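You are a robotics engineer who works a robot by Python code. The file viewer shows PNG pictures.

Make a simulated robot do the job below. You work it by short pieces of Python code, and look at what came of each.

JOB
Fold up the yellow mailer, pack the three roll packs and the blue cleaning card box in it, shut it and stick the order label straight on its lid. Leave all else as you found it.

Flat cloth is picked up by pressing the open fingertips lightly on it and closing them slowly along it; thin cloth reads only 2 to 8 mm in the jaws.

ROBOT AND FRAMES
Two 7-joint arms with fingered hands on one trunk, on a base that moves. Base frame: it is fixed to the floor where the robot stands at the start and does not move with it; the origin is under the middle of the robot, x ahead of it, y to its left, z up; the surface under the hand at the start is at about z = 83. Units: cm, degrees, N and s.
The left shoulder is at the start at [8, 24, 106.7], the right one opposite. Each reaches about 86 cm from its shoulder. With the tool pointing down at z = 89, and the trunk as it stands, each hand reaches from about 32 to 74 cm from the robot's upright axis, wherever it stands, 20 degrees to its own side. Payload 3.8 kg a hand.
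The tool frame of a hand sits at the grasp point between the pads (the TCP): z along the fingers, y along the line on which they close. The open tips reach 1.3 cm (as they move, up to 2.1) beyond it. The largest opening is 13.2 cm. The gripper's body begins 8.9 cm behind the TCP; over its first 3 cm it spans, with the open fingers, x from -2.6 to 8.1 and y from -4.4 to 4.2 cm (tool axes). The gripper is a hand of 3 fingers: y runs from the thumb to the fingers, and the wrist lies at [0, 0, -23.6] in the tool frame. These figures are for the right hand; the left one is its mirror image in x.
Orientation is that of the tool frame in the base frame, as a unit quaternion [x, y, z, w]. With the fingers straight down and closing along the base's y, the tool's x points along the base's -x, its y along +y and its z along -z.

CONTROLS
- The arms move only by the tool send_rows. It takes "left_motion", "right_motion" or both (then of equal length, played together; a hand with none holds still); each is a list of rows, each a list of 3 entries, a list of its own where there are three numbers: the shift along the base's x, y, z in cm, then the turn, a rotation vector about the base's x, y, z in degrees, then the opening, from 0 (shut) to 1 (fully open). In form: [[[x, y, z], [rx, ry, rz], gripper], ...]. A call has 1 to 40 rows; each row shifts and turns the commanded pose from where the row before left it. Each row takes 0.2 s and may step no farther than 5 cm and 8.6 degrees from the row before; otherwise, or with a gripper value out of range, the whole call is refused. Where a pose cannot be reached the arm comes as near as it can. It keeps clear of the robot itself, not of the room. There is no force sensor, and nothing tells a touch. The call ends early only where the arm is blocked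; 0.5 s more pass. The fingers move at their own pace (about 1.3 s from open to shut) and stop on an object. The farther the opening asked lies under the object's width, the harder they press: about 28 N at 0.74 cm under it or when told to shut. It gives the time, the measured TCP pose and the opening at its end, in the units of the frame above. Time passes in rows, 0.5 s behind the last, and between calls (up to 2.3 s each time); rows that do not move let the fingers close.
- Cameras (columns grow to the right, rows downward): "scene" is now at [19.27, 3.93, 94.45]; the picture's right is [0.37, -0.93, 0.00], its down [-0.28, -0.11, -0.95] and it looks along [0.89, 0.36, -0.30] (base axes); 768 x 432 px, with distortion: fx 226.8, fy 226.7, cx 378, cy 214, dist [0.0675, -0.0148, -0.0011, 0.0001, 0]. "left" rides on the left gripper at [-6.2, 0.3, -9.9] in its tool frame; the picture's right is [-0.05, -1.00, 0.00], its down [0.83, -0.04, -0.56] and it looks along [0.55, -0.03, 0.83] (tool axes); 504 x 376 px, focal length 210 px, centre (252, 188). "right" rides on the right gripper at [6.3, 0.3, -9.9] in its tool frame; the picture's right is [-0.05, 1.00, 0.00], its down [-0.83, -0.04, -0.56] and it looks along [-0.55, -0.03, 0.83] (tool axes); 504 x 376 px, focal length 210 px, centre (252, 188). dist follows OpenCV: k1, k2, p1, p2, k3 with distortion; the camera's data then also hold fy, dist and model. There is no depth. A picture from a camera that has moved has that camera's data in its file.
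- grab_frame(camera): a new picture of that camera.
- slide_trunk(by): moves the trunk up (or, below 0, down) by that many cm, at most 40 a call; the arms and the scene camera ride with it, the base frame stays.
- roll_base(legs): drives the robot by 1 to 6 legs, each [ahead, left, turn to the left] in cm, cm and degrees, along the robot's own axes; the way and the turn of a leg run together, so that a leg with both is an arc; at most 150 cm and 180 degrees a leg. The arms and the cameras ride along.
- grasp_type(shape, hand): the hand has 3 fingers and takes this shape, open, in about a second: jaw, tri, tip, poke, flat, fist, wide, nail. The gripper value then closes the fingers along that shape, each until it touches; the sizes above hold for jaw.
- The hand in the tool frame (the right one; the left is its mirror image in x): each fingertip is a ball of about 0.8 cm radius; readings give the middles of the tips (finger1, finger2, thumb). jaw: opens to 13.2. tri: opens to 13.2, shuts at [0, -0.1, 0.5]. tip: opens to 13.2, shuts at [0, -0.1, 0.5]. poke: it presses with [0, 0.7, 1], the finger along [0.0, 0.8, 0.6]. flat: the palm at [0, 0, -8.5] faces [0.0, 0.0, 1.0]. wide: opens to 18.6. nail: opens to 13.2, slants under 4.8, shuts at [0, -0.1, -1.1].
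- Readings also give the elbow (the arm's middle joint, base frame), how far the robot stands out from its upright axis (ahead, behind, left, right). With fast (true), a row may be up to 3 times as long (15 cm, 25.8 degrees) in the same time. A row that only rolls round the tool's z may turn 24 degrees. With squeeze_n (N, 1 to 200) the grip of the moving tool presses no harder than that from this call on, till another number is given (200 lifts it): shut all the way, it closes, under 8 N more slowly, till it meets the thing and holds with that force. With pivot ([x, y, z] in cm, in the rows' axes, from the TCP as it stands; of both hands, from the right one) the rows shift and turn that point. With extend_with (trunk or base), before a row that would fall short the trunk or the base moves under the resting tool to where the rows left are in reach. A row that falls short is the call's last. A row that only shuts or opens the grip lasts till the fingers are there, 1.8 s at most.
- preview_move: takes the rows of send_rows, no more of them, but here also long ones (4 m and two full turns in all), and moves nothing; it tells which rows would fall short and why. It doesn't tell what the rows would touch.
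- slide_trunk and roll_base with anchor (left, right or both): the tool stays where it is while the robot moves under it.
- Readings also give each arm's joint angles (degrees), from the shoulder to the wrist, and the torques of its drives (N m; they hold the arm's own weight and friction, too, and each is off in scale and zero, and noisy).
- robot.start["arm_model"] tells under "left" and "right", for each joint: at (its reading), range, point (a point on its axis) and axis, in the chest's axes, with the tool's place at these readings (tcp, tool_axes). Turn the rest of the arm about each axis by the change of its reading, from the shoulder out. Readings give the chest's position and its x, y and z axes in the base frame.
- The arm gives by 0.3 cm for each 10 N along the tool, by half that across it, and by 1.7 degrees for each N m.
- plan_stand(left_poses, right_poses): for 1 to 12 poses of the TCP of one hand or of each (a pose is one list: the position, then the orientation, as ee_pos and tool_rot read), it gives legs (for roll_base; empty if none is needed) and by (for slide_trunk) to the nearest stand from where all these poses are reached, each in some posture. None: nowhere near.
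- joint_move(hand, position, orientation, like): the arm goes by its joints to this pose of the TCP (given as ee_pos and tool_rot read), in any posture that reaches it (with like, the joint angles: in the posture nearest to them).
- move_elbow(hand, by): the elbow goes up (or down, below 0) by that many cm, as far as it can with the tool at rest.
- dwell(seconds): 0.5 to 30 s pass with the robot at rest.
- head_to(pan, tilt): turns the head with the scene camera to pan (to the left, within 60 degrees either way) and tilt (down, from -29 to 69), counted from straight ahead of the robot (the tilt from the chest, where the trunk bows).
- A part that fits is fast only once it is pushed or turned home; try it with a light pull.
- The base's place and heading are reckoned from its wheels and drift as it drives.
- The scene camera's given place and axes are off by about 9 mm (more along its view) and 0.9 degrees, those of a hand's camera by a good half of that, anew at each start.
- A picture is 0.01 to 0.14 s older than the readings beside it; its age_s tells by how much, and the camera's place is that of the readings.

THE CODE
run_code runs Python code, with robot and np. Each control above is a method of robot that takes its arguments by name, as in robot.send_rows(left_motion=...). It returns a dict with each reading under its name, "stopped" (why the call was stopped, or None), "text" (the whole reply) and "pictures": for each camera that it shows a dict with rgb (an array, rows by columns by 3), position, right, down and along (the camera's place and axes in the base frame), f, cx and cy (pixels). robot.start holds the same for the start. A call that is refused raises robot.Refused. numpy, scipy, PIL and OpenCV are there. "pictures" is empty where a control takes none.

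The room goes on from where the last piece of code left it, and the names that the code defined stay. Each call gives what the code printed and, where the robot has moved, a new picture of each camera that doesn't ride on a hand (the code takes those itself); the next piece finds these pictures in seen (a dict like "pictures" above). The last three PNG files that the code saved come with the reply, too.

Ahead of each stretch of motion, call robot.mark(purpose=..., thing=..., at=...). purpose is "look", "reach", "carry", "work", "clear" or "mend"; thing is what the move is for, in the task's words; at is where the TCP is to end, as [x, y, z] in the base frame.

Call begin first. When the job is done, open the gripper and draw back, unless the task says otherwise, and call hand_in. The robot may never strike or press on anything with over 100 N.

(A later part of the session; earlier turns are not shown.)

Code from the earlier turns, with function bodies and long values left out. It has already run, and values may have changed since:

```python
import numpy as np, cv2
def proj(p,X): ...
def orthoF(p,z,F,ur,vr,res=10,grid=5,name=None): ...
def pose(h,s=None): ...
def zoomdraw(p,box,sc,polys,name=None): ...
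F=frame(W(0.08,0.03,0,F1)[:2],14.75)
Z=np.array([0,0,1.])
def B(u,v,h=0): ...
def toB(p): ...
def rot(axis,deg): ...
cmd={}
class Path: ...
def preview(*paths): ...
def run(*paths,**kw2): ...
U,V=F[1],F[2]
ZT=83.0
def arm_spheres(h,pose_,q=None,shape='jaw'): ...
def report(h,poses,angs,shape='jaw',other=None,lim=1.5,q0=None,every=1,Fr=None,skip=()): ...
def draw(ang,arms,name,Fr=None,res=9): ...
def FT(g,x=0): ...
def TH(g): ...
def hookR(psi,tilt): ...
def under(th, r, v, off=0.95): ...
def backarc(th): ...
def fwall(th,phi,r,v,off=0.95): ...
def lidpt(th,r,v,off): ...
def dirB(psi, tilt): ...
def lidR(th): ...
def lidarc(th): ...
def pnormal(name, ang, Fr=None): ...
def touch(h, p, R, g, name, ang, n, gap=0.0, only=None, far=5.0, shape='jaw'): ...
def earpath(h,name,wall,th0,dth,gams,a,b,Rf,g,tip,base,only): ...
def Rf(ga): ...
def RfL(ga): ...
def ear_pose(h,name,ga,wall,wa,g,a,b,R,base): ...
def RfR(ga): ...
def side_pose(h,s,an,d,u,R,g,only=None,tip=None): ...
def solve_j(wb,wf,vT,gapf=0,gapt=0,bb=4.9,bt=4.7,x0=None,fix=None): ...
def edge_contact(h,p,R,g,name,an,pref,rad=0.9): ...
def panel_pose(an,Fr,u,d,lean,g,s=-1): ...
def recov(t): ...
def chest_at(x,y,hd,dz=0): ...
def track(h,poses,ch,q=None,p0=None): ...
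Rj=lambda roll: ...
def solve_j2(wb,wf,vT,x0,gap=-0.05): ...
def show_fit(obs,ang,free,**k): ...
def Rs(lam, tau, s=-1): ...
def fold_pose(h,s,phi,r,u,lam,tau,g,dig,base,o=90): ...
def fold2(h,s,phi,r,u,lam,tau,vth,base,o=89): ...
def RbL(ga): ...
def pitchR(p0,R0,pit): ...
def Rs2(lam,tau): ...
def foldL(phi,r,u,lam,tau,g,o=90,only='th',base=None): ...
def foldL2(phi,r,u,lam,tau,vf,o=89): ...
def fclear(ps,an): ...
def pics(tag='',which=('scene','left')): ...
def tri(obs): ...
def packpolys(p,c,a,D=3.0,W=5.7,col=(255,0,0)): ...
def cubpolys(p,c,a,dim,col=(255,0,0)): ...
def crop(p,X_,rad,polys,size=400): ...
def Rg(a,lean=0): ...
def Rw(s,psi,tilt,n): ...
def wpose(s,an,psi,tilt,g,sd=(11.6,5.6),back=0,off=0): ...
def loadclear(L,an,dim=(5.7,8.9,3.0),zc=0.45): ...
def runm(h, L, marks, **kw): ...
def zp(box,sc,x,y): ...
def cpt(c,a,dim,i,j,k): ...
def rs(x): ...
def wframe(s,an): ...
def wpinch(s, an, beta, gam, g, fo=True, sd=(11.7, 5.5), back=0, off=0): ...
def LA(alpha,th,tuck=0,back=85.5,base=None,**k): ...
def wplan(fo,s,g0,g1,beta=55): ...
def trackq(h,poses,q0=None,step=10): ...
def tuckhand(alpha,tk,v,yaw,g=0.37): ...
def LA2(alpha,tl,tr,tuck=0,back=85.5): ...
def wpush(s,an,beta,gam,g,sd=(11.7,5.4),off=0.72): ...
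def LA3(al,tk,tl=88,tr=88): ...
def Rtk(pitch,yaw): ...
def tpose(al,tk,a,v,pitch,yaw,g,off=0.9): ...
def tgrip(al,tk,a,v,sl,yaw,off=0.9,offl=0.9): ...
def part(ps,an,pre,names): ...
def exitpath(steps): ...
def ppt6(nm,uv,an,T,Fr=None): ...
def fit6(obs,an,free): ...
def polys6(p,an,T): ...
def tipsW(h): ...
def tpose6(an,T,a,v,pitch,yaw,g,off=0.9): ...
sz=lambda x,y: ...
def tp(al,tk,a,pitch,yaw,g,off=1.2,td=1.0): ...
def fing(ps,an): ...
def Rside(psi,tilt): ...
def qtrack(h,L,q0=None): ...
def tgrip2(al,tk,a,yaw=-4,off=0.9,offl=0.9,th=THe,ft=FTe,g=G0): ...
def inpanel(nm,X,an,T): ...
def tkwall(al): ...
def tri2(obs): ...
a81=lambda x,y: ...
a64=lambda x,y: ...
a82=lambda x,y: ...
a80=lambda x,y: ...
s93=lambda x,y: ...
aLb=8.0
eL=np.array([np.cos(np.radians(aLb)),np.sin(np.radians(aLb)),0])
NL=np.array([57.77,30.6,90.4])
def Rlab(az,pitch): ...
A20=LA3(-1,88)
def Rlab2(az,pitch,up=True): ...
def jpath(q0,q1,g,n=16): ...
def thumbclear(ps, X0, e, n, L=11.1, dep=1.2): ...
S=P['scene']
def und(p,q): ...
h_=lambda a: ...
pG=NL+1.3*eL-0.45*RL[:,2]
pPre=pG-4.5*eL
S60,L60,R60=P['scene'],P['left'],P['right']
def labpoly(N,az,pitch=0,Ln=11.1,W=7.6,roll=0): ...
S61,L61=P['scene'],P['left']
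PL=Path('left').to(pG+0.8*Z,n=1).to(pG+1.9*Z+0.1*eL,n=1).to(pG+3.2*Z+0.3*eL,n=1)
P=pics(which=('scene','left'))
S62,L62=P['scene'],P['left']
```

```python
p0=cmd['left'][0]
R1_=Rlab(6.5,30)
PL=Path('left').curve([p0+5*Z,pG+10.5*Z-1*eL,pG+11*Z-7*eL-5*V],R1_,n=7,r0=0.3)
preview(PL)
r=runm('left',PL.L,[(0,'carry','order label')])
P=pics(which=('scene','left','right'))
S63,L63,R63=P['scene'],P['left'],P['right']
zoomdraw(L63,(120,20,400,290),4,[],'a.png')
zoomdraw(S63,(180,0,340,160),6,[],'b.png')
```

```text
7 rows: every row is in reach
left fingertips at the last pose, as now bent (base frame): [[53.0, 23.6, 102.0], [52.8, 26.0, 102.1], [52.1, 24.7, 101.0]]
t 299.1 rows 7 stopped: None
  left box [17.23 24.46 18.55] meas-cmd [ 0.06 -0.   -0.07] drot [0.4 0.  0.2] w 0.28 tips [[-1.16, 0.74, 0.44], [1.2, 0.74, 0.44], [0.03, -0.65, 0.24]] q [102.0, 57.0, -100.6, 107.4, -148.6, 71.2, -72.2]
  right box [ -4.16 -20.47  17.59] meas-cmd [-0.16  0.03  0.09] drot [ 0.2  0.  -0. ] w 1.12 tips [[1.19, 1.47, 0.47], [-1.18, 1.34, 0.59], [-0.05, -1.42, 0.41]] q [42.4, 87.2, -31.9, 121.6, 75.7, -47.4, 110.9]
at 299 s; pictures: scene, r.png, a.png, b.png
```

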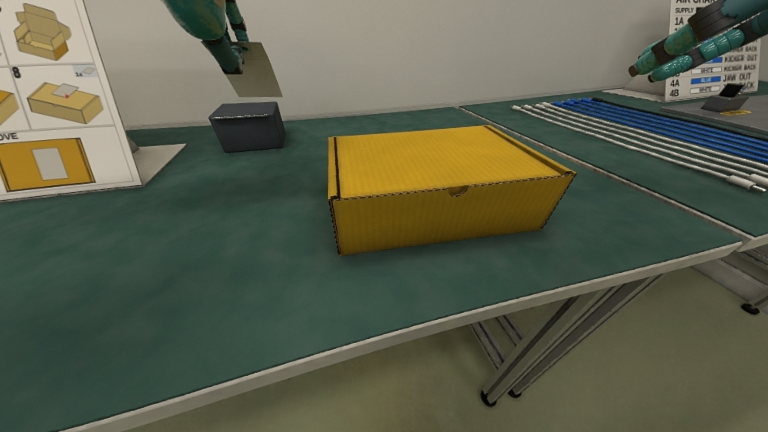

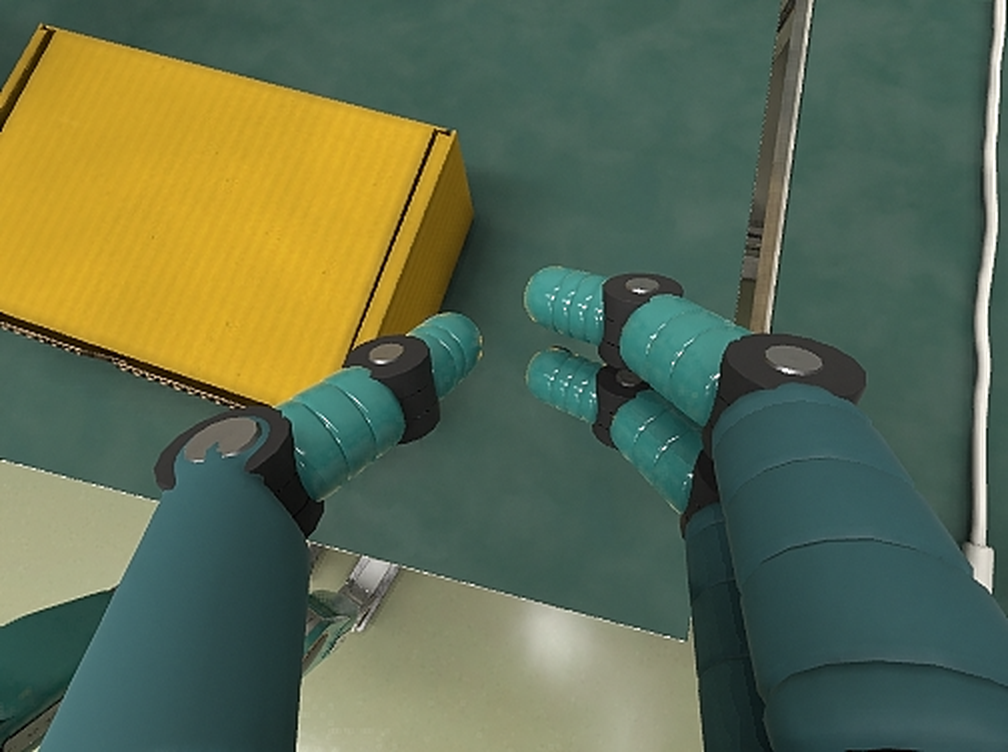

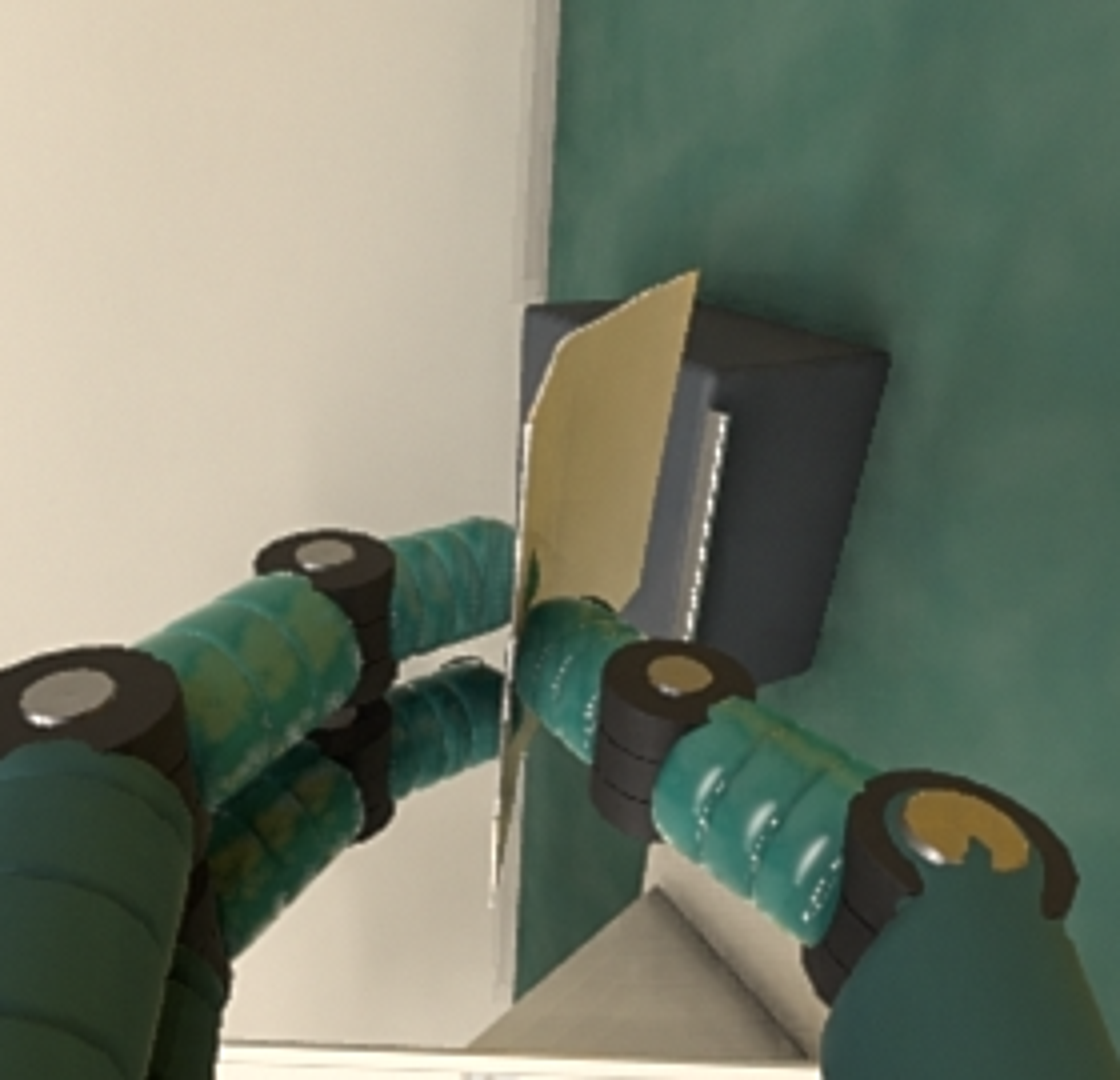

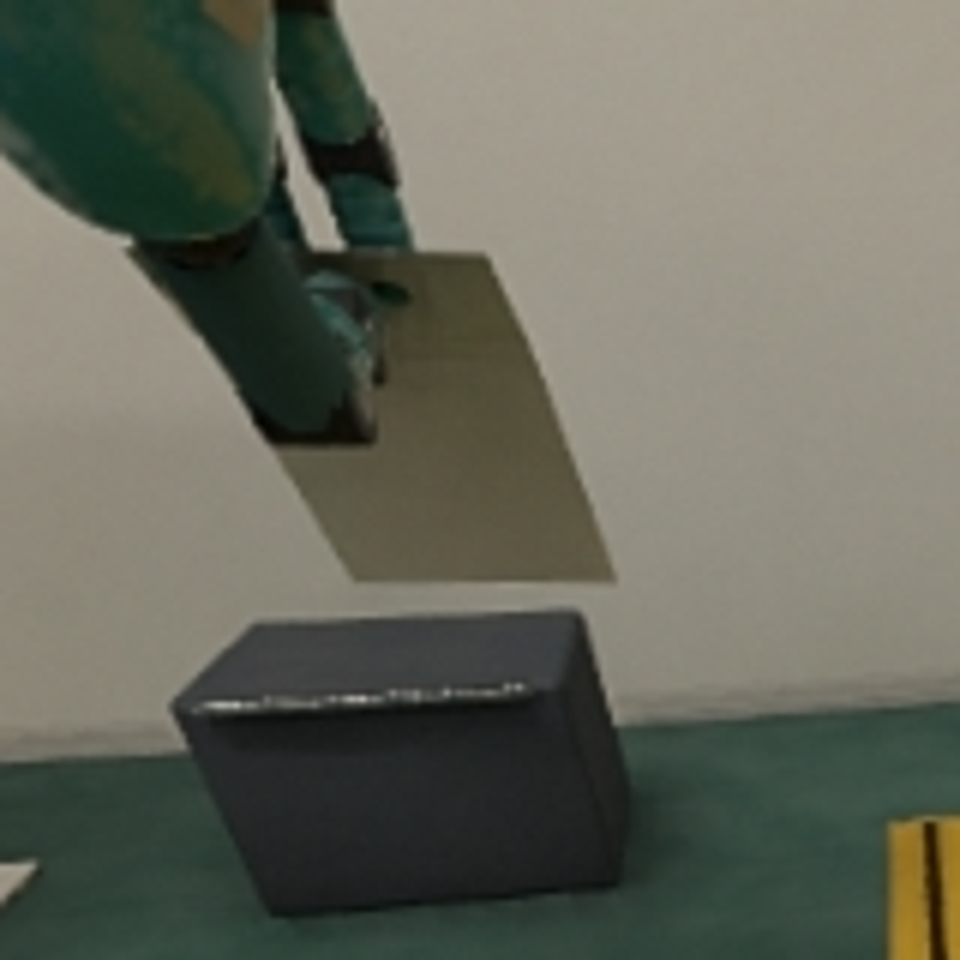

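```python
from scipy.optimize import least_squares
zl=lambda x,y:zp((120,20),4,x,y); zs=lambda x,y:zp((180,0),6,x,y)
pH,RH=pose('left')[:2]
def labshape(par,p_,R_,segs=(3.2,2.65,2.65,2.6),W=7.6):
    x0,y0,z0,yaw,roll=par[:5]; an=par[5:]
    M=R_@rot(np.array([0,1.,0]),yaw)@rot(np.array([0,0,1.]),roll)
    c=p_+R_@np.array([x0,y0,z0]); C=[c]
    for l,a in zip(segs,an):
        c=c+l*(M@np.array([0,-np.sin(np.radians(a)),np.cos(np.radians(a))])); C.append(c)
    C=np.array(C); return C-M[:,0]*W/2,C+M[:,0]*W/2,C   # right side, left side, middle
def res(x):
    par=list(x[:5])+[x[5],x[6],x[6]+x[7]*0.7,x[6]+x[7]]
    Rr_,Ll_,C=labshape(par,pH,RH,segs=(x[8],)+((x[9]-x[8])/3,)*3)
    o=[]
    for pt,q in ((Rr_[-1],(699,269)),(Ll_[-1],(641,587)),(Rr_[1],(565,338)),(Rr_[0],(528,425)),(Ll_[0],(492,908))): o+=list(proj(L63,pt)[0]-zl(*q))
    for pt,q in ((Rr_[0],(487,254)),(Ll_[0],(125,247)),(Rr_[-1],(618,584)),(Ll_[-1],(355,581)),(Rr_[1],(533,352))): o+=list(proj(S63,pt)[0]-zs(*q)-x[10:12])
    o+=[(x[9]-11.1)/0.3,x[10]/1.5,x[11]/1.5,(x[7]-8)/10]
    return np.array(o)
s=least_squares(res,[0,0,-1,0,0,5,15,8,3.2,11.1,0,0]); print(s.x.round(2),res(s.x).round(1))
x=s.x; parL=list(x[:5])+[x[5],x[6],x[6]+x[7]*0.7,x[6]+x[7]]; segsL=(x[8],)+((x[9]-x[8])/3,)*3
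Rr_,Ll_,C=labshape(parL,pH,RH,segsL); print((C-pH).round(2), Rr_[-1]-Ll_[-1], np.degrees(np.arctan2(*(Ll_[-1]-Rr_[-1])[[0,1]]*[-1,1])))
poly=np.vstack([Rr_,Ll_[::-1],Rr_[:1]])
zoomdraw(L63,(120,20,400,290),4,[(proj(L63,poly),(255,0,0))],'a.png')
zoomdraw(S63,(180,0,340,160),6,[(proj(S63,poly),(255,0,0))],'b.png')
```

```text
[-0.02  0.07 -1.23 -1.4   1.06  6.69 18.15  7.75  3.55 11.17  0.89  0.21] [-0.  -0.5  0.3  0.2 -0.3  0.7  0.2 -0.3 -0.2 -0.1  0.3  0.2 -0.7 -0.3
  0.3 -0.8 -0.1  0.4  0.6  0.6  0.2  0.6  0.1 -0. ]
[[-1.02 -0.14  0.68]
 [ 1.82  0.13 -1.45]
 [ 3.5   0.29 -3.34]
 [ 5.01  0.45 -5.38]
 [ 6.42  0.6  -7.48]] [ 0.65851078 -7.57092898 -0.08601116] 4.971011048875884
at 299 s; pictures: a.png, b.png
```

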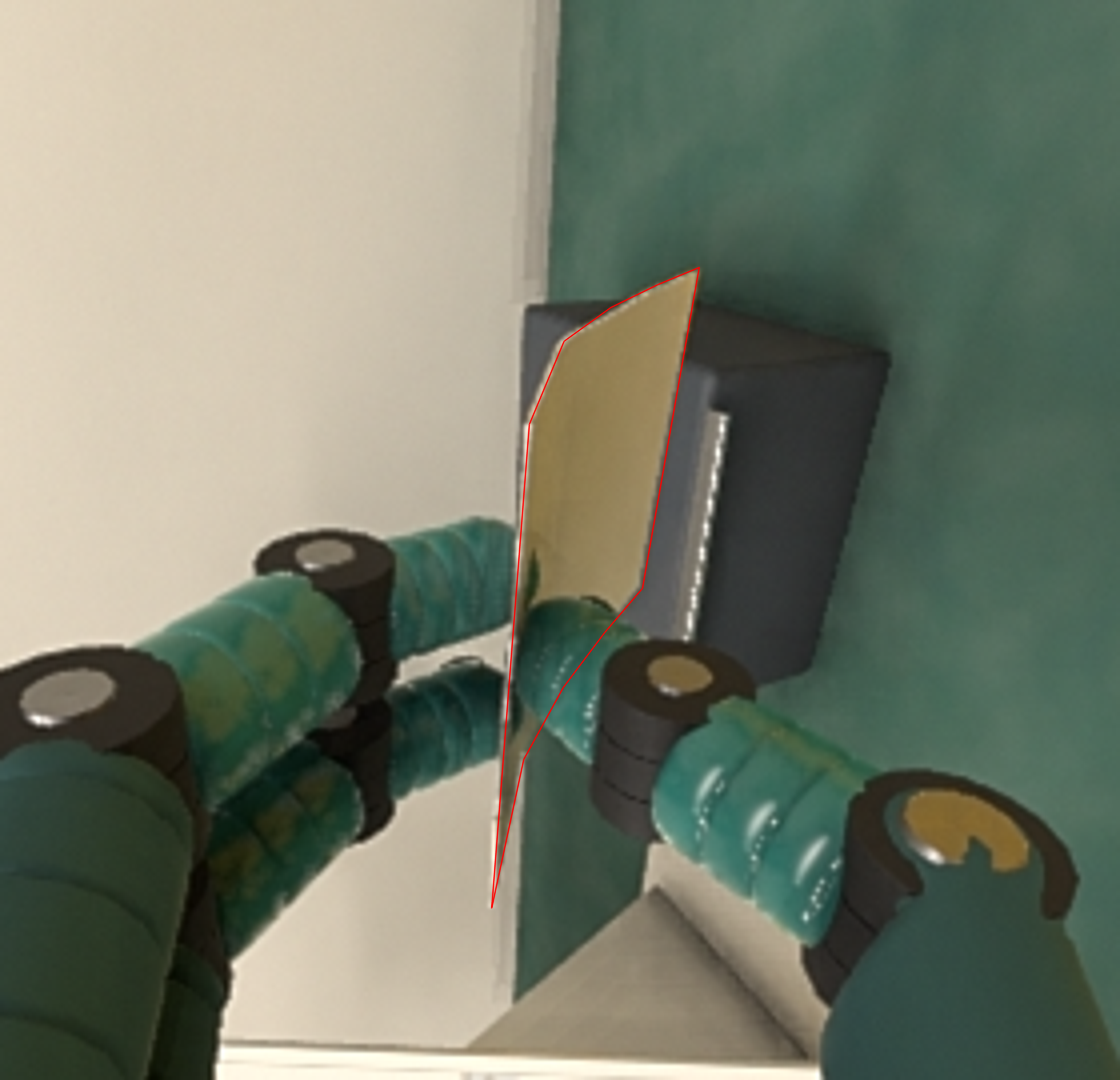

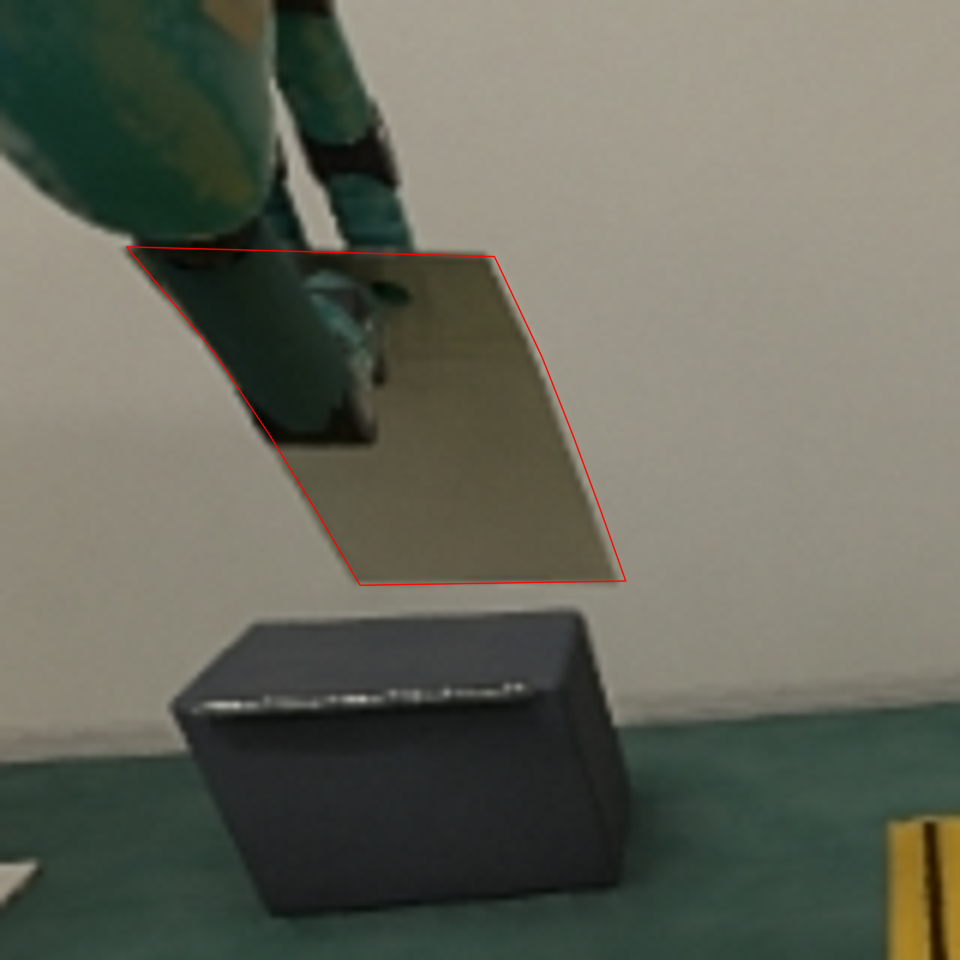

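```python
orthoF(R63,ZT+8.3,F,(-11,11),(-15,15),res=36,grid=2,name='a.png')
orthoF(S63,ZT+8.3,F,(-11,11),(-15,15),res=36,grid=2,name='b.png')
Cl_tool=(C-pH)@RH; print(Cl_tool.round(2))
for psi,tl in ((45,25),(60,25),(75,25),(90,25),(60,20),(90,20),(60,30)):
    Rp=Rside(psi,tl); pt=B(4.4,-2,9.6)
    Pr=Path('right').to(pt,Rp,0.0,n=8)
    print(psi,tl,end=' '); report('right',Pr.L,A20,every=100,lim=0)
```

```text
[[-0.02  0.07 -1.23]
 [-0.1  -0.34  2.3 ]
 [-0.14 -1.13  4.71]
 [-0.18 -2.15  7.04]
 [-0.22 -3.26  9.32]]
45 25 0 [ -3.  -18.2  16.5] q [47, 81, -35, 120, 74, -53, 109]  {}
7 [ 4.4 -2.   9.6] q [71, 46, -53, 92, 75, -73, 91]  {'lid': (-0.71, 'f2d')}
60 25 0 [ -3.  -18.2  16.5] q [47, 81, -35, 119, 76, -52, 106]  {}
7 [ 4.4 -2.   9.6] q [72, 45, -53, 86, 83, -73, 70]  {'lid': (-0.72, 'f2d')}
75 25 0 [ -3.  -18.2  16.5] q [47, 82, -35, 118, 78, -52, 102]  {}
7 [ 4.4 -2.   9.6] q [74, 43, -53, 78, 90, -77, 50]  {'lid': (-0.72, 'f2d')}
90 25 0 [ -3.  -18.2  16.5] q [47, 82, -35, 118, 80, -51, 99]  {}
7 [ 4.4 -2.   9.6] q [77, 40, -54, 69, 95, -83, 31]  {'lid': (-0.73, 'f2d')}
60 20 0 [ -3.  -18.2  16.5] q [48, 81, -35, 119, 76, -53, 106]  {}
7 [ 4.4 -2.   9.6] q [75, 43, -55, 83, 82, -78, 72]  {'lid': (-0.64, 'f2d')}
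90 20 0 [ -3.  -18.2  16.5] q [48, 82, -35, 118, 80, -52, 99]  {}
7 [ 4.4 -2.   9.6] q [79, 39, -56, 70, 92, -84, 34]  {'lid': (-0.65, 'f2d')}
60 30 0 [ -3.  -18.2  16.5] q [47, 82, -35, 119, 76, -51, 106]  {}
7 [ 4.4 -2.   9.6] q [69, 47, -51, 88, 85, -69, 69]  {'lid': (-0.79, 'f2d')}
at 299 s; pictures: a.png, b.png
```

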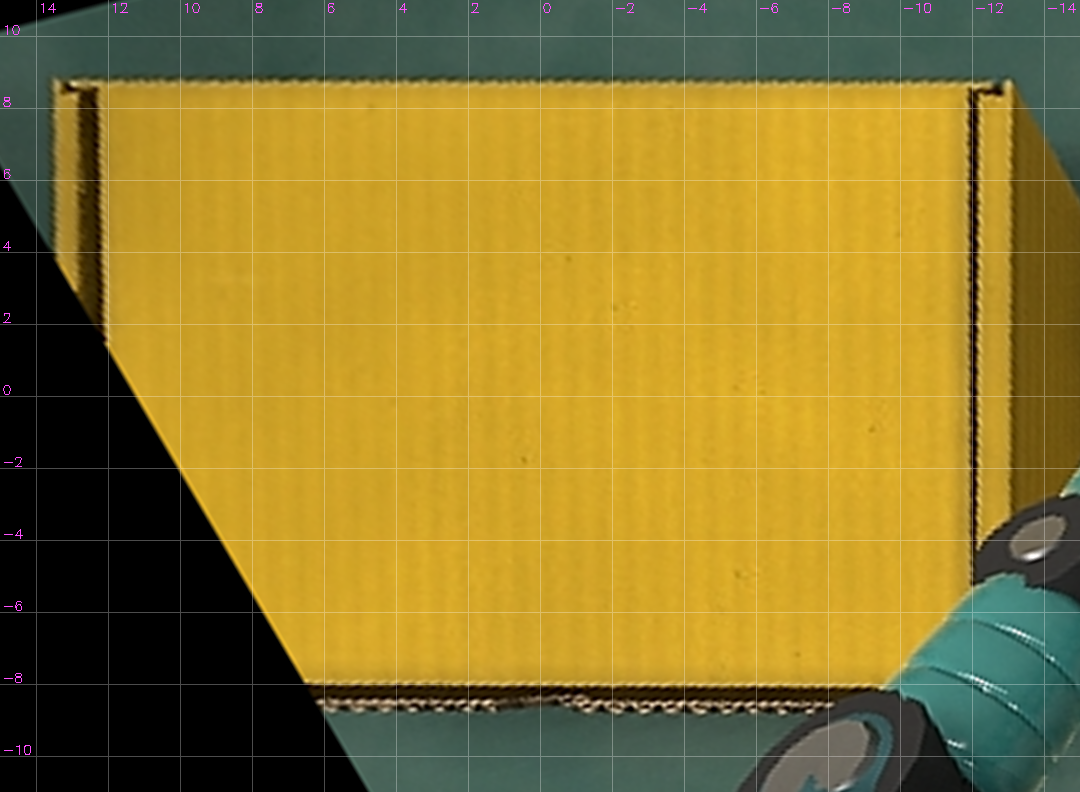

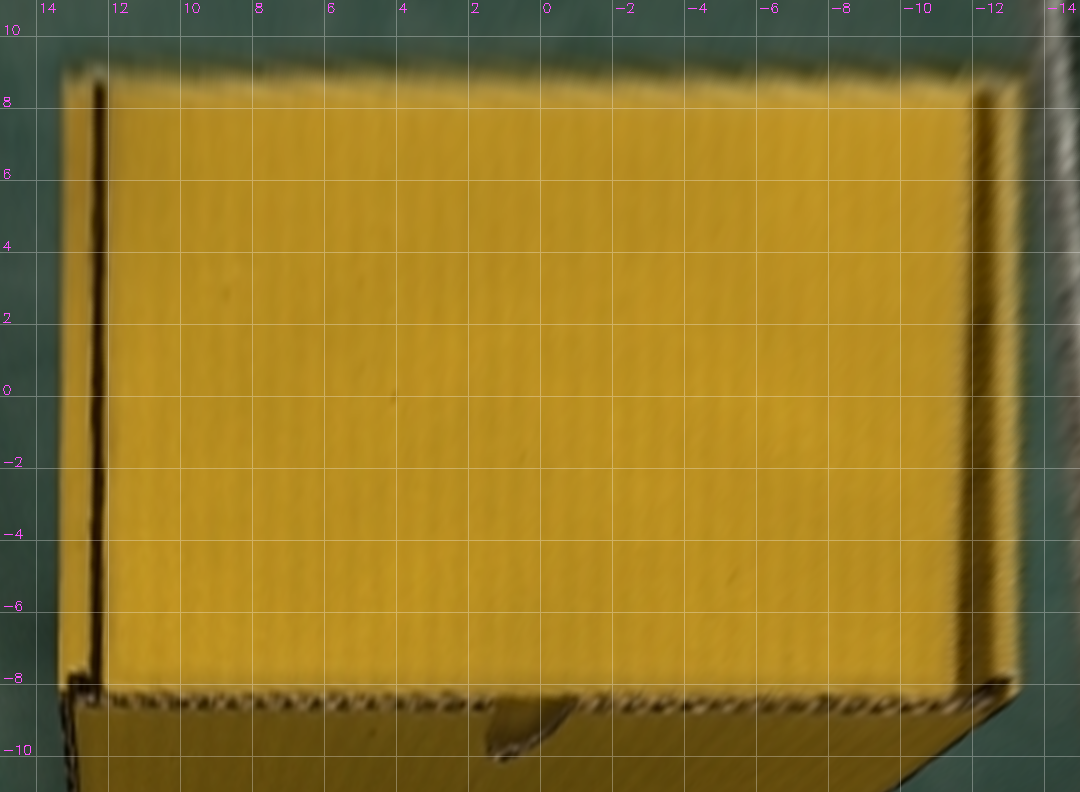

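```python
HL=8.25; vL=-1.8; uF=5.85
PIT=33
RPl=Rlab(4.9,PIT)
far_t=Cl_tool[-1].copy()
# droop changes little with the pitch
dfar=RPl@far_t; print('far edge from TCP',dfar@U,dfar@V,dfar[2])
pHov=B(uF,vL,HL+1.0)-dfar
pLay=B(uF-9.25,vL+0.08,HL+2.9)
p0=cmd['left'][0]
PL=Path('left').curve([p0+(pHov-p0)*0.5+1.5*Z,pHov+3*Z+2*V,pHov],RPl,n=11,r1=0.8)
nH=len(PL.L)
PL.to(pLay,n=4)
RP=Rside(45,25)
tipR=np.array([-1.18,0.85,0.55])
pRdy=B(4.0,-10.5,12.5)
PR=Path('right').to(pRdy,RP,0.0,n=8)
qL=report('left',PL.L,A20,lim=2.0,every=2)
qR=report('right',PR.L,A20,lim=2.0,every=4,other=arm_spheres('left',PL.L[nH-1],qtrack('left',PL.L[:nH])[-1,:7]))
othL=arm_spheres('left',PL.L[-1],qL)
for psi,tl in ((30,25),(45,25),(60,25),(75,25)):
    Pr=Path('right',start=PR.L[-1]).to(B(4.5,vL,HL+0.8),Rside(psi,tl),0.0,n=3,tip=tipR)
    print(psi,tl); report('right',Pr.L,A20,lim=3,other=othL,q0=qR)
preview(PL,PR)
```

```text
far edge from TCP 6.049258640919535 -0.051406239820846966 -7.8108710477347
0 [15.6 22.  18.8] q [103, 54, -100, 109, -147, 74, -71]  {}
2 [12.3 17.3 19. ] q [104, 48, -98, 110, -144, 81, -68]  {}
4 [ 8.9 12.5 19.2] q [106, 40, -96, 110, -141, 87, -65]  {}
6 [ 5.6  7.7 19.2] q [107, 32, -94, 108, -138, 92, -63]  {}
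8 [ 2.3  2.9 18.9] q [108, 23, -92, 103, -135, 96, -62]  {}
10 [-0.2 -1.7 17.1] q [108, 13, -92, 96, -135, 98, -60]  {}
12 [-1.8 -1.7 14.1] q [106, 11, -94, 96, -137, 99, -57]  {}
14 [-3.4 -1.7 11.2] q [103, 8, -96, 96, -139, 100, -53]  {'front': (0.45, 'thp'), 'lid': (0.79, 'thm'), 'tuck': (0.84, 'thp')}
0 [ -3.  -19.2  16.9] q [47, 83, -34, 119, 77, -52, 107]  {}
4 [  1.  -14.2  14.4] q [61, 67, -43, 105, 81, -66, 92]  {}
7 [  4.  -10.5  12.5] q [70, 56, -49, 91, 83, -74, 81]  {}
30 25
0 [ 4.3 -7.2 11.7] q [71, 53, -51, 94, 78, -74, 92]  {'lid': (1.37, 'f2d'), 'other': (2.66, 'thp')}
1 [ 4.5 -3.9 10.9] q [72, 49, -53, 95, 72, -74, 103]  {'back': (2.59, 'f1d'), 'lid': (0.55, 'f2d'), 'other': (2.38, 'thp')}
2 [ 4.8 -0.6 10. ] q [73, 44, -55, 95, 67, -75, 113]  {'back': (1.84, 'f1d'), 'lid': (-0.27, 'f2d'), 'other': (0.99, 'block')}
45 25
0 [ 4.2 -7.2 11.7] q [71, 52, -50, 92, 80, -74, 85]  {'lid': (1.37, 'f2d'), 'other': (2.62, 'thp')}
1 [ 4.3 -3.9 10.9] q [72, 49, -52, 92, 77, -73, 89]  {'back': (2.76, 'f1d'), 'lid': (0.55, 'f2d'), 'other': (1.77, 'thp')}
2 [ 4.5 -0.6 10. ] q [73, 45, -54, 92, 75, -73, 93]  {'back': (2.12, 'f1d'), 'lid': (-0.27, 'f2d'), 'other': (1.78, 'body')}
60 25
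0 [ 4.1 -7.2 11.7] q [71, 52, -50, 90, 83, -74, 78]  {'lid': (1.37, 'f2d'), 'other': (2.66, 'thp')}
1 [ 4.1 -3.9 10.9] q [72, 48, -51, 89, 82, -74, 76]  {'back': (2.97, 'f1d'), 'lid': (0.55, 'f2d'), 'other': (1.32, 'thp')}
2 [ 4.2 -0.7 10. ] q [73, 44, -53, 87, 82, -74, 73]  {'back': (2.49, 'f1d'), 'lid': (-0.27, 'f2d'), 'other': (1.12, 'thp')}
75 25
0 [ 4.  -7.3 11.7] q [71, 52, -50, 89, 85, -75, 72]  {'lid': (1.37, 'f2d'), 'other': (2.8, 'thp')}
1 [ 3.9 -4.  10.9] q [72, 47, -51, 85, 87, -76, 62]  {'lid': (0.55, 'f2d'), 'other': (1.18, 'thp')}
2 [ 3.9 -0.8 10. ] q [74, 42, -52, 80, 89, -78, 53]  {'back': (2.82, 'f2d'), 'lid': (-0.27, 'f2d'), 'other': (0.95, 'thp')}
15 rows: every row is in reach
left fingertips at the last pose, as now bent (base frame): [[34.0, -3.8, 94.5], [33.8, -1.4, 94.6], [33.0, -2.7, 93.5]]
right fingertips at the last pose, as now bent (base frame): [[42.8, -10.8, 95.7], [41.2, -12.4, 94.7], [39.8, -9.7, 95.3]]
at 299 s; pictures: scene
```

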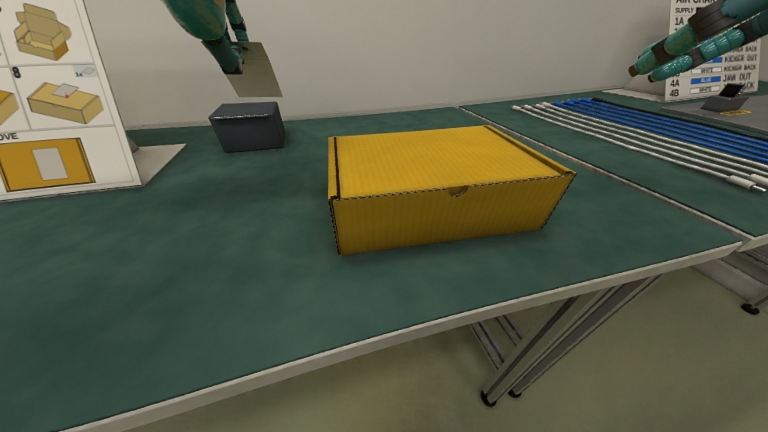

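```python
PIT=34; RPl=Rlab(4.9,PIT); dfar=RPl@far_t
pHov=B(uF,vL,HL+1.0)-dfar
p0=cmd['left'][0]
PL=Path('left').curve([p0+(pHov-p0)*0.5+1.5*Z,pHov+3*Z+2*V,pHov+0.8*Z+0.3*V],RPl,n=10,r1=0.8).to(pHov,n=1)
PR=Path('right').wait(2).to(pRdy,RP,0.0,n=9)
robot.mark(purpose='carry',thing='order label',at=[float(x) for x in pHov])
r=run(PL,PR,squeeze_n=10)
P=pics(which=('scene','left','right'))
S64,L64,R64=P['scene'],P['left'],P['right']
```

```text
t 301.8 rows 11 stopped: None
  left box [ 0.11 -1.67 17.17] meas-cmd [0.17 0.08 0.  ] drot [-0.2  0.1 -0. ] w 0.24 tips [[-1.16, 0.74, 0.44], [1.2, 0.74, 0.44], [0.03, -0.65, 0.24]] q [109.1, 13.8, -92.1, 95.1, -133.2, 95.9, -60.4]
  right box [  3.92 -10.45  12.51] meas-cmd [-0.08  0.05  0.01] drot [ 0.  -0.2  0. ] w 0.0 tips [[1.18, 0.31, 0.57], [-1.18, 0.37, 0.39], [0.05, -0.23, 0.32]] q [69.2, 55.8, -48.1, 91.6, 82.7, -74.7, 81.1]
at 302 s; pictures: scene, s.png, l.png, r.png
```

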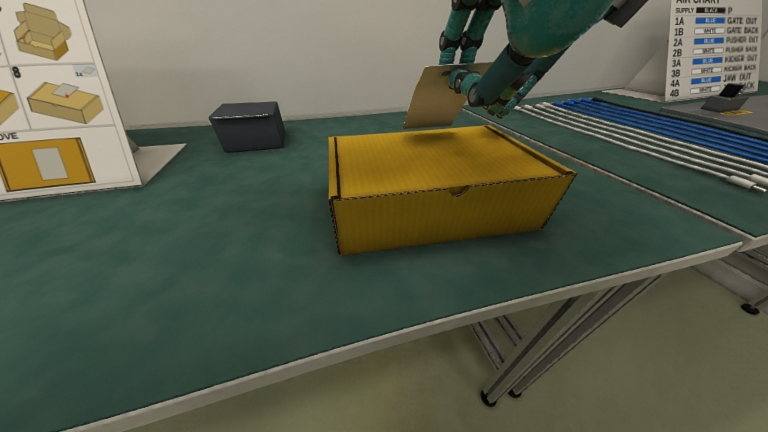

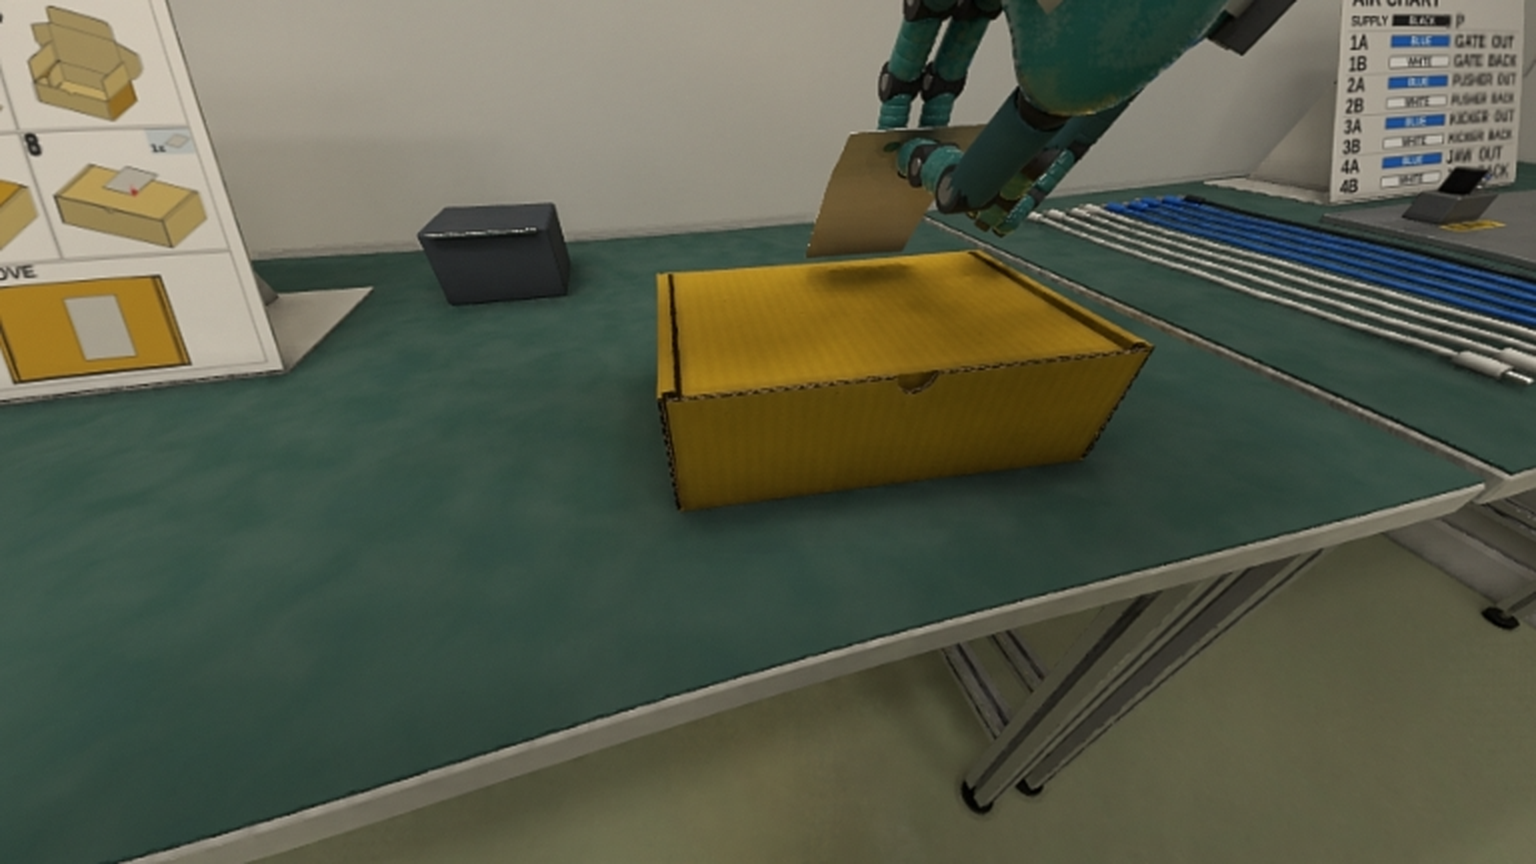

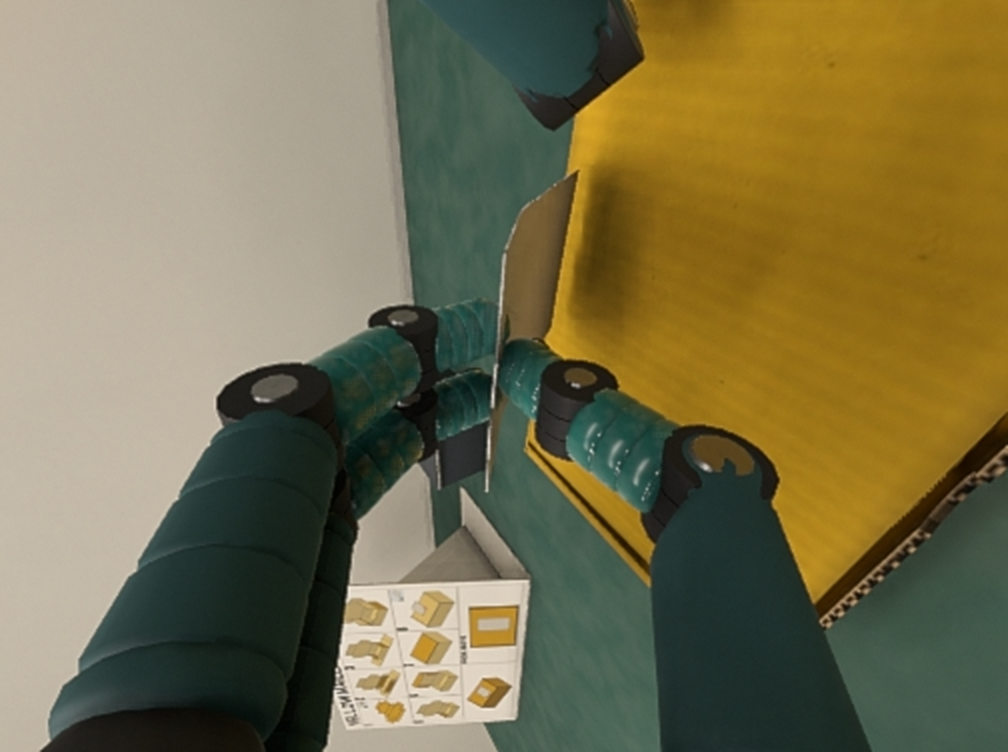

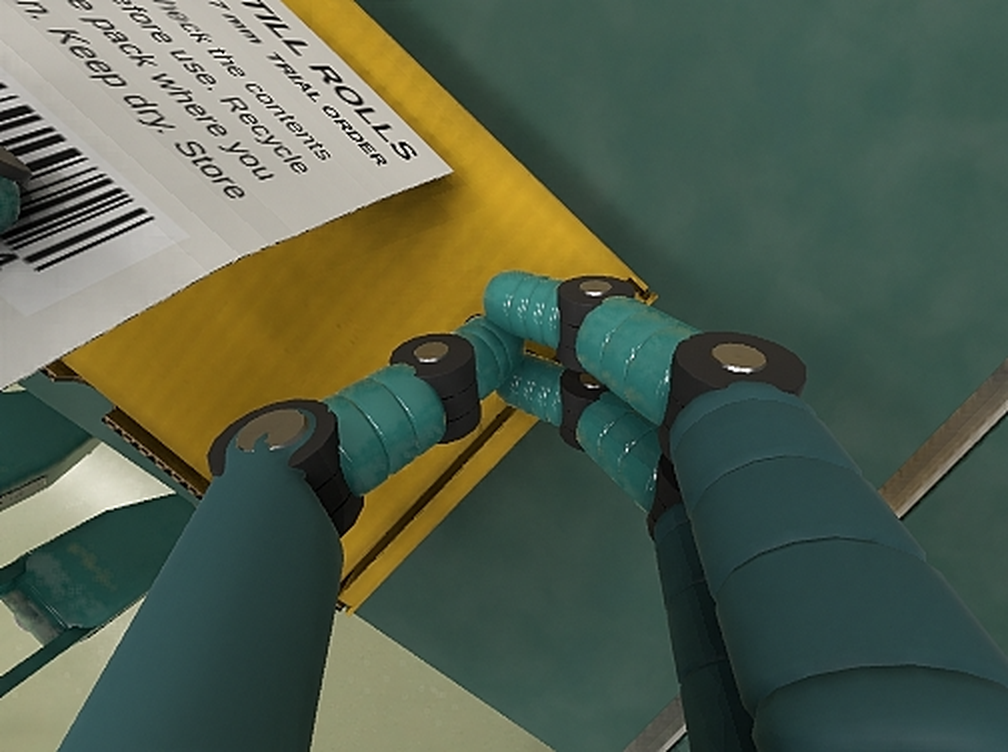

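```python
pH,RH=pose('left')[:2]
Rr_,Ll_,C=labshape(parL,pH,RH,segsL); poly=np.vstack([Rr_,Ll_[::-1],Rr_[:1]])
lidp=np.array([B(-8.05,-11.9,8.1),B(8.6,-11.9,8.3),B(8.6,12.2,8.3),B(-8.05,12.2,8.1),B(-8.05,-11.9,8.1)])
def dens(p_,n=12): return np.vstack([np.linspace(p_[i],p_[i+1],n) for i in range(len(p_)-1)])
zoomdraw(L64,(200,60,340,270),5,[(proj(L64,poly),(255,0,0)),(proj(L64,dens(lidp)),(0,0,255))],'a.png')
zoomdraw(S64,(380,45,520,155),8,[(proj(S64,dens(poly)),(255,0,0)),(proj(S64,dens(lidp)),(0,0,255))],'b.png')
zoomdraw(R64,(0,0,340,230),4,[(proj(R64,poly),(255,0,0)),(proj(R64,dens(lidp)),(0,0,255))],'c.png')
print([toB(x).round(2) for x in (Rr_[-1],Ll_[-1],Rr_[0],Ll_[0])])
```

```text
[array([ 5.99, -5.55,  9.25]), array([6.02, 2.05, 9.24]), array([-0.88, -5.51, 17.92]), array([-0.85,  2.09, 17.91])]
at 302 s; pictures: a.png, b.png, c.png
```

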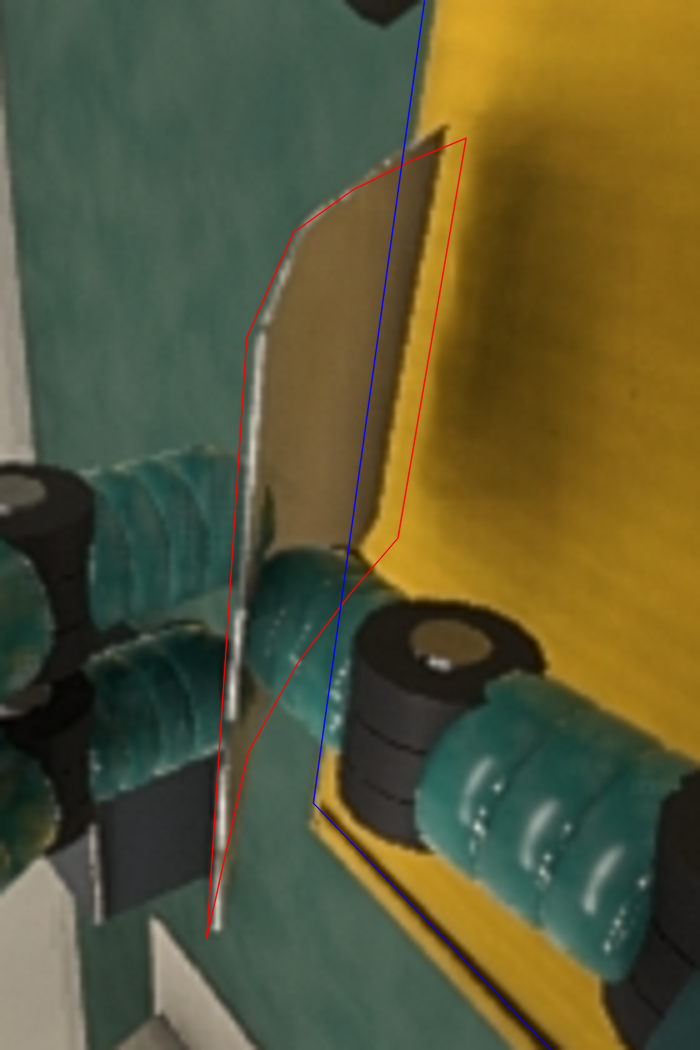

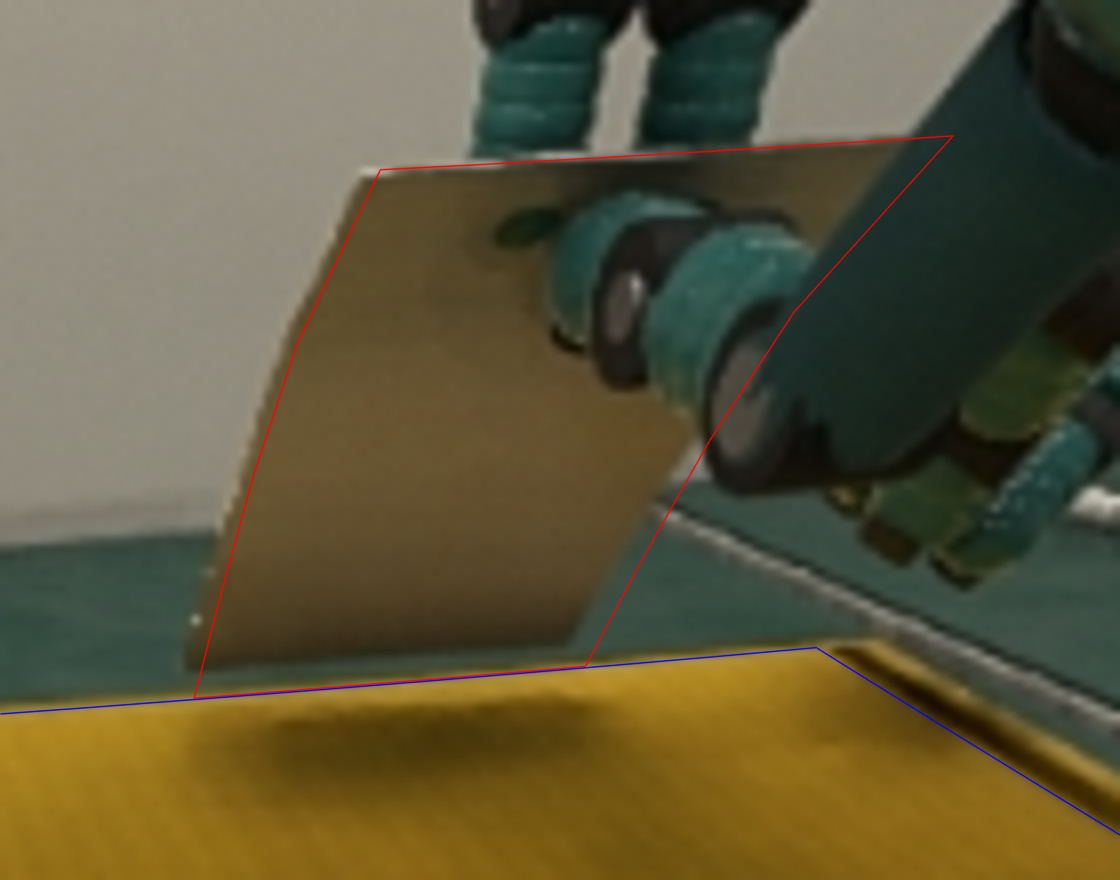

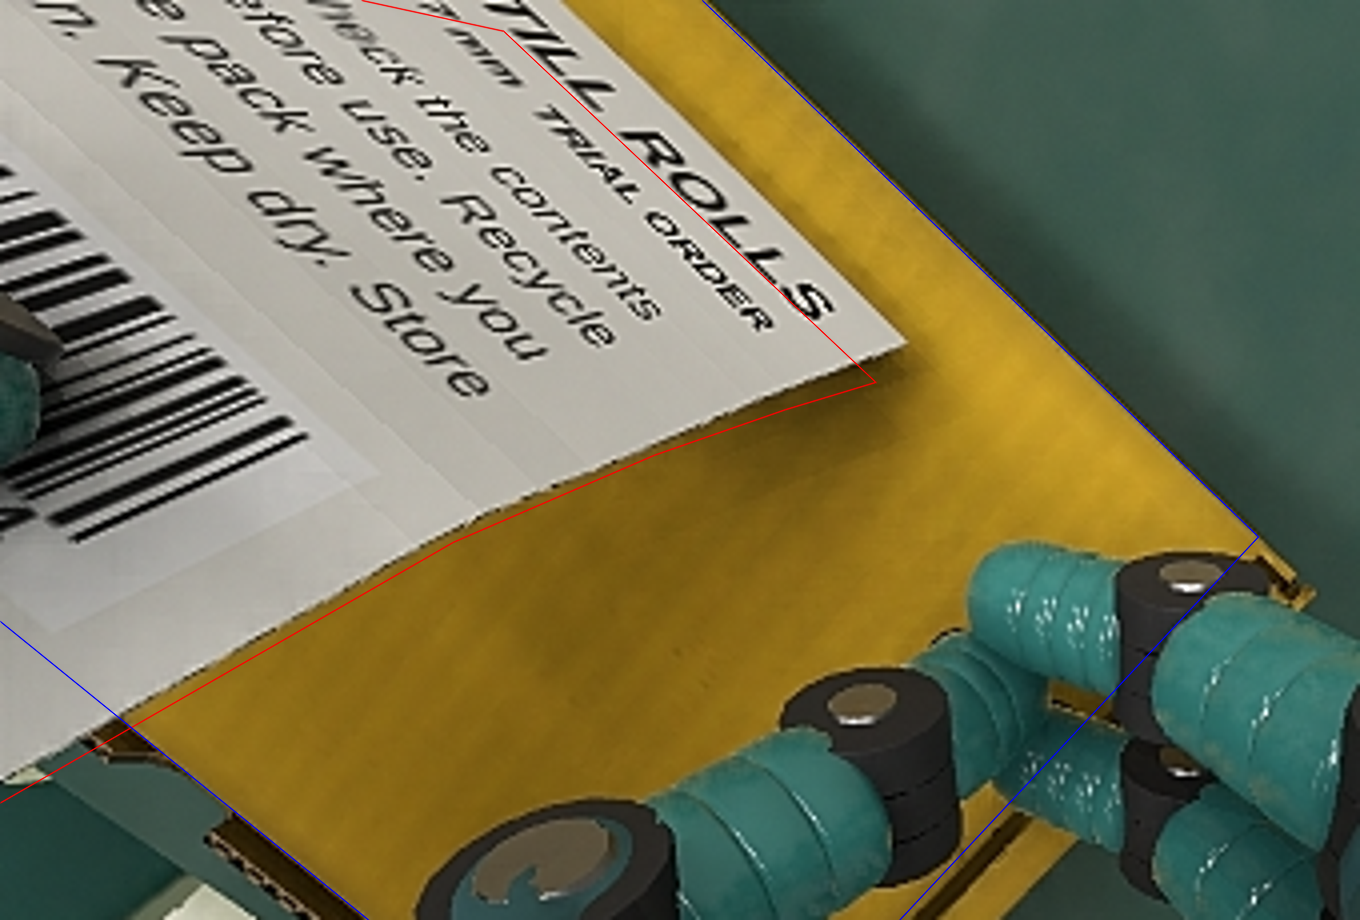

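```python
zl=lambda x,y:zp((200,60),5,x,y); zs=lambda x,y:zp((380,45),8,x,y); zr=lambda x,y:zp((0,0),4,x,y)
def dline(p_,A_,B_,q):
    a,b=proj(p_,np.array([A_,B_])); d=(b-a)/np.linalg.norm(b-a); q=np.array(q)-a; return d[0]*q[1]-d[1]*q[0]
def mk(x): return list(x[:5])+[x[5],x[6],x[6]+x[7]*0.7,x[6]+x[7]],(x[8],)+((x[9]-x[8])/3,)*3
def res(x):
    par,sg=mk(x); Rr_,Ll_,C=labshape(par,pH,RH,sg); o=[]
    for pt,q in ((Rr_[-1],(448,125)),(Rr_[1],(298,235)),(Rr_[0],(262,334)),(Ll_[0],(217,928))): o+=list(proj(L64,pt)[0]-zl(*q))
    for pt,q in ((Ll_[0],(362,172)),(Rr_[-1],(571,644)),(Ll_[-1],(186,671)),(Ll_[1],(296,322))): o+=list(proj(S64,pt)[0]-zs(*q)-x[10:12])
    d=x[12:15]
    for pt,q in ((Rr_[-1],(906,343)),(Rr_[1],(480,517))): o+=list(proj(R64,pt+d)[0]-zr(*q))
    o+=[dline(R64,Rr_[-1]+d,Ll_[-1]+d,zr(562,0)),dline(R64,Rr_[0]+d,Rr_[1]+d,zr(0,782))]
    o+=[(x[9]-11.1)/0.3,x[10]/1.5,x[11]/1.5,(x[7]-8)/10]+list(d/0.2)
    return np.array(o)
s=least_squares(res,[0,0,-1,0,0,5,15,8,3.2,11.1,0,0,0,0,0]); print(s.x.round(2),res(s.x).round(1))
parL,segsL=mk(s.x); Rr_,Ll_,C=labshape(parL,pH,RH,segsL)
for x in (Rr_[-1],Ll_[-1],Rr_[0],Ll_[0],C[1]): print(toB(x).round(2))
e_=Ll_[-1]-Rr_[-1]; print('yaw vs box',np.degrees(np.arctan2(-e_@U,e_@V)),'roll',np.degrees(np.arcsin(e_[2]/7.6)))
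```

```text
[ 1.000e-02 -3.000e-02 -1.020e+00 -2.030e+00  1.600e+00  5.800e+00
  1.488e+01  7.460e+00  3.370e+00  1.125e+01  4.700e-01  1.870e+00
  3.200e-01  1.000e-01 -1.400e-01] [-0.3  0.7  0.2 -0.4  0.2  0.4 -0.9 -0.7  0.6 -0.   0.3 -0.2 -0.1 -0.
 -0.6  1.1  0.8  0.1 -0.7 -0.5  0.5 -0.5  0.5  0.3  1.2 -0.1  1.6  0.5
 -0.7]
[ 6.48 -5.61  9.25]
[6.62 1.99 9.25]
[-0.82 -5.47 17.72]
[-0.68  2.13 17.72]
[ 1.83 -1.72 15.56]
yaw vs box -1.070479299713811 roll -0.003197619233903153
at 302 s; pictures: none, as the robot has not moved
```

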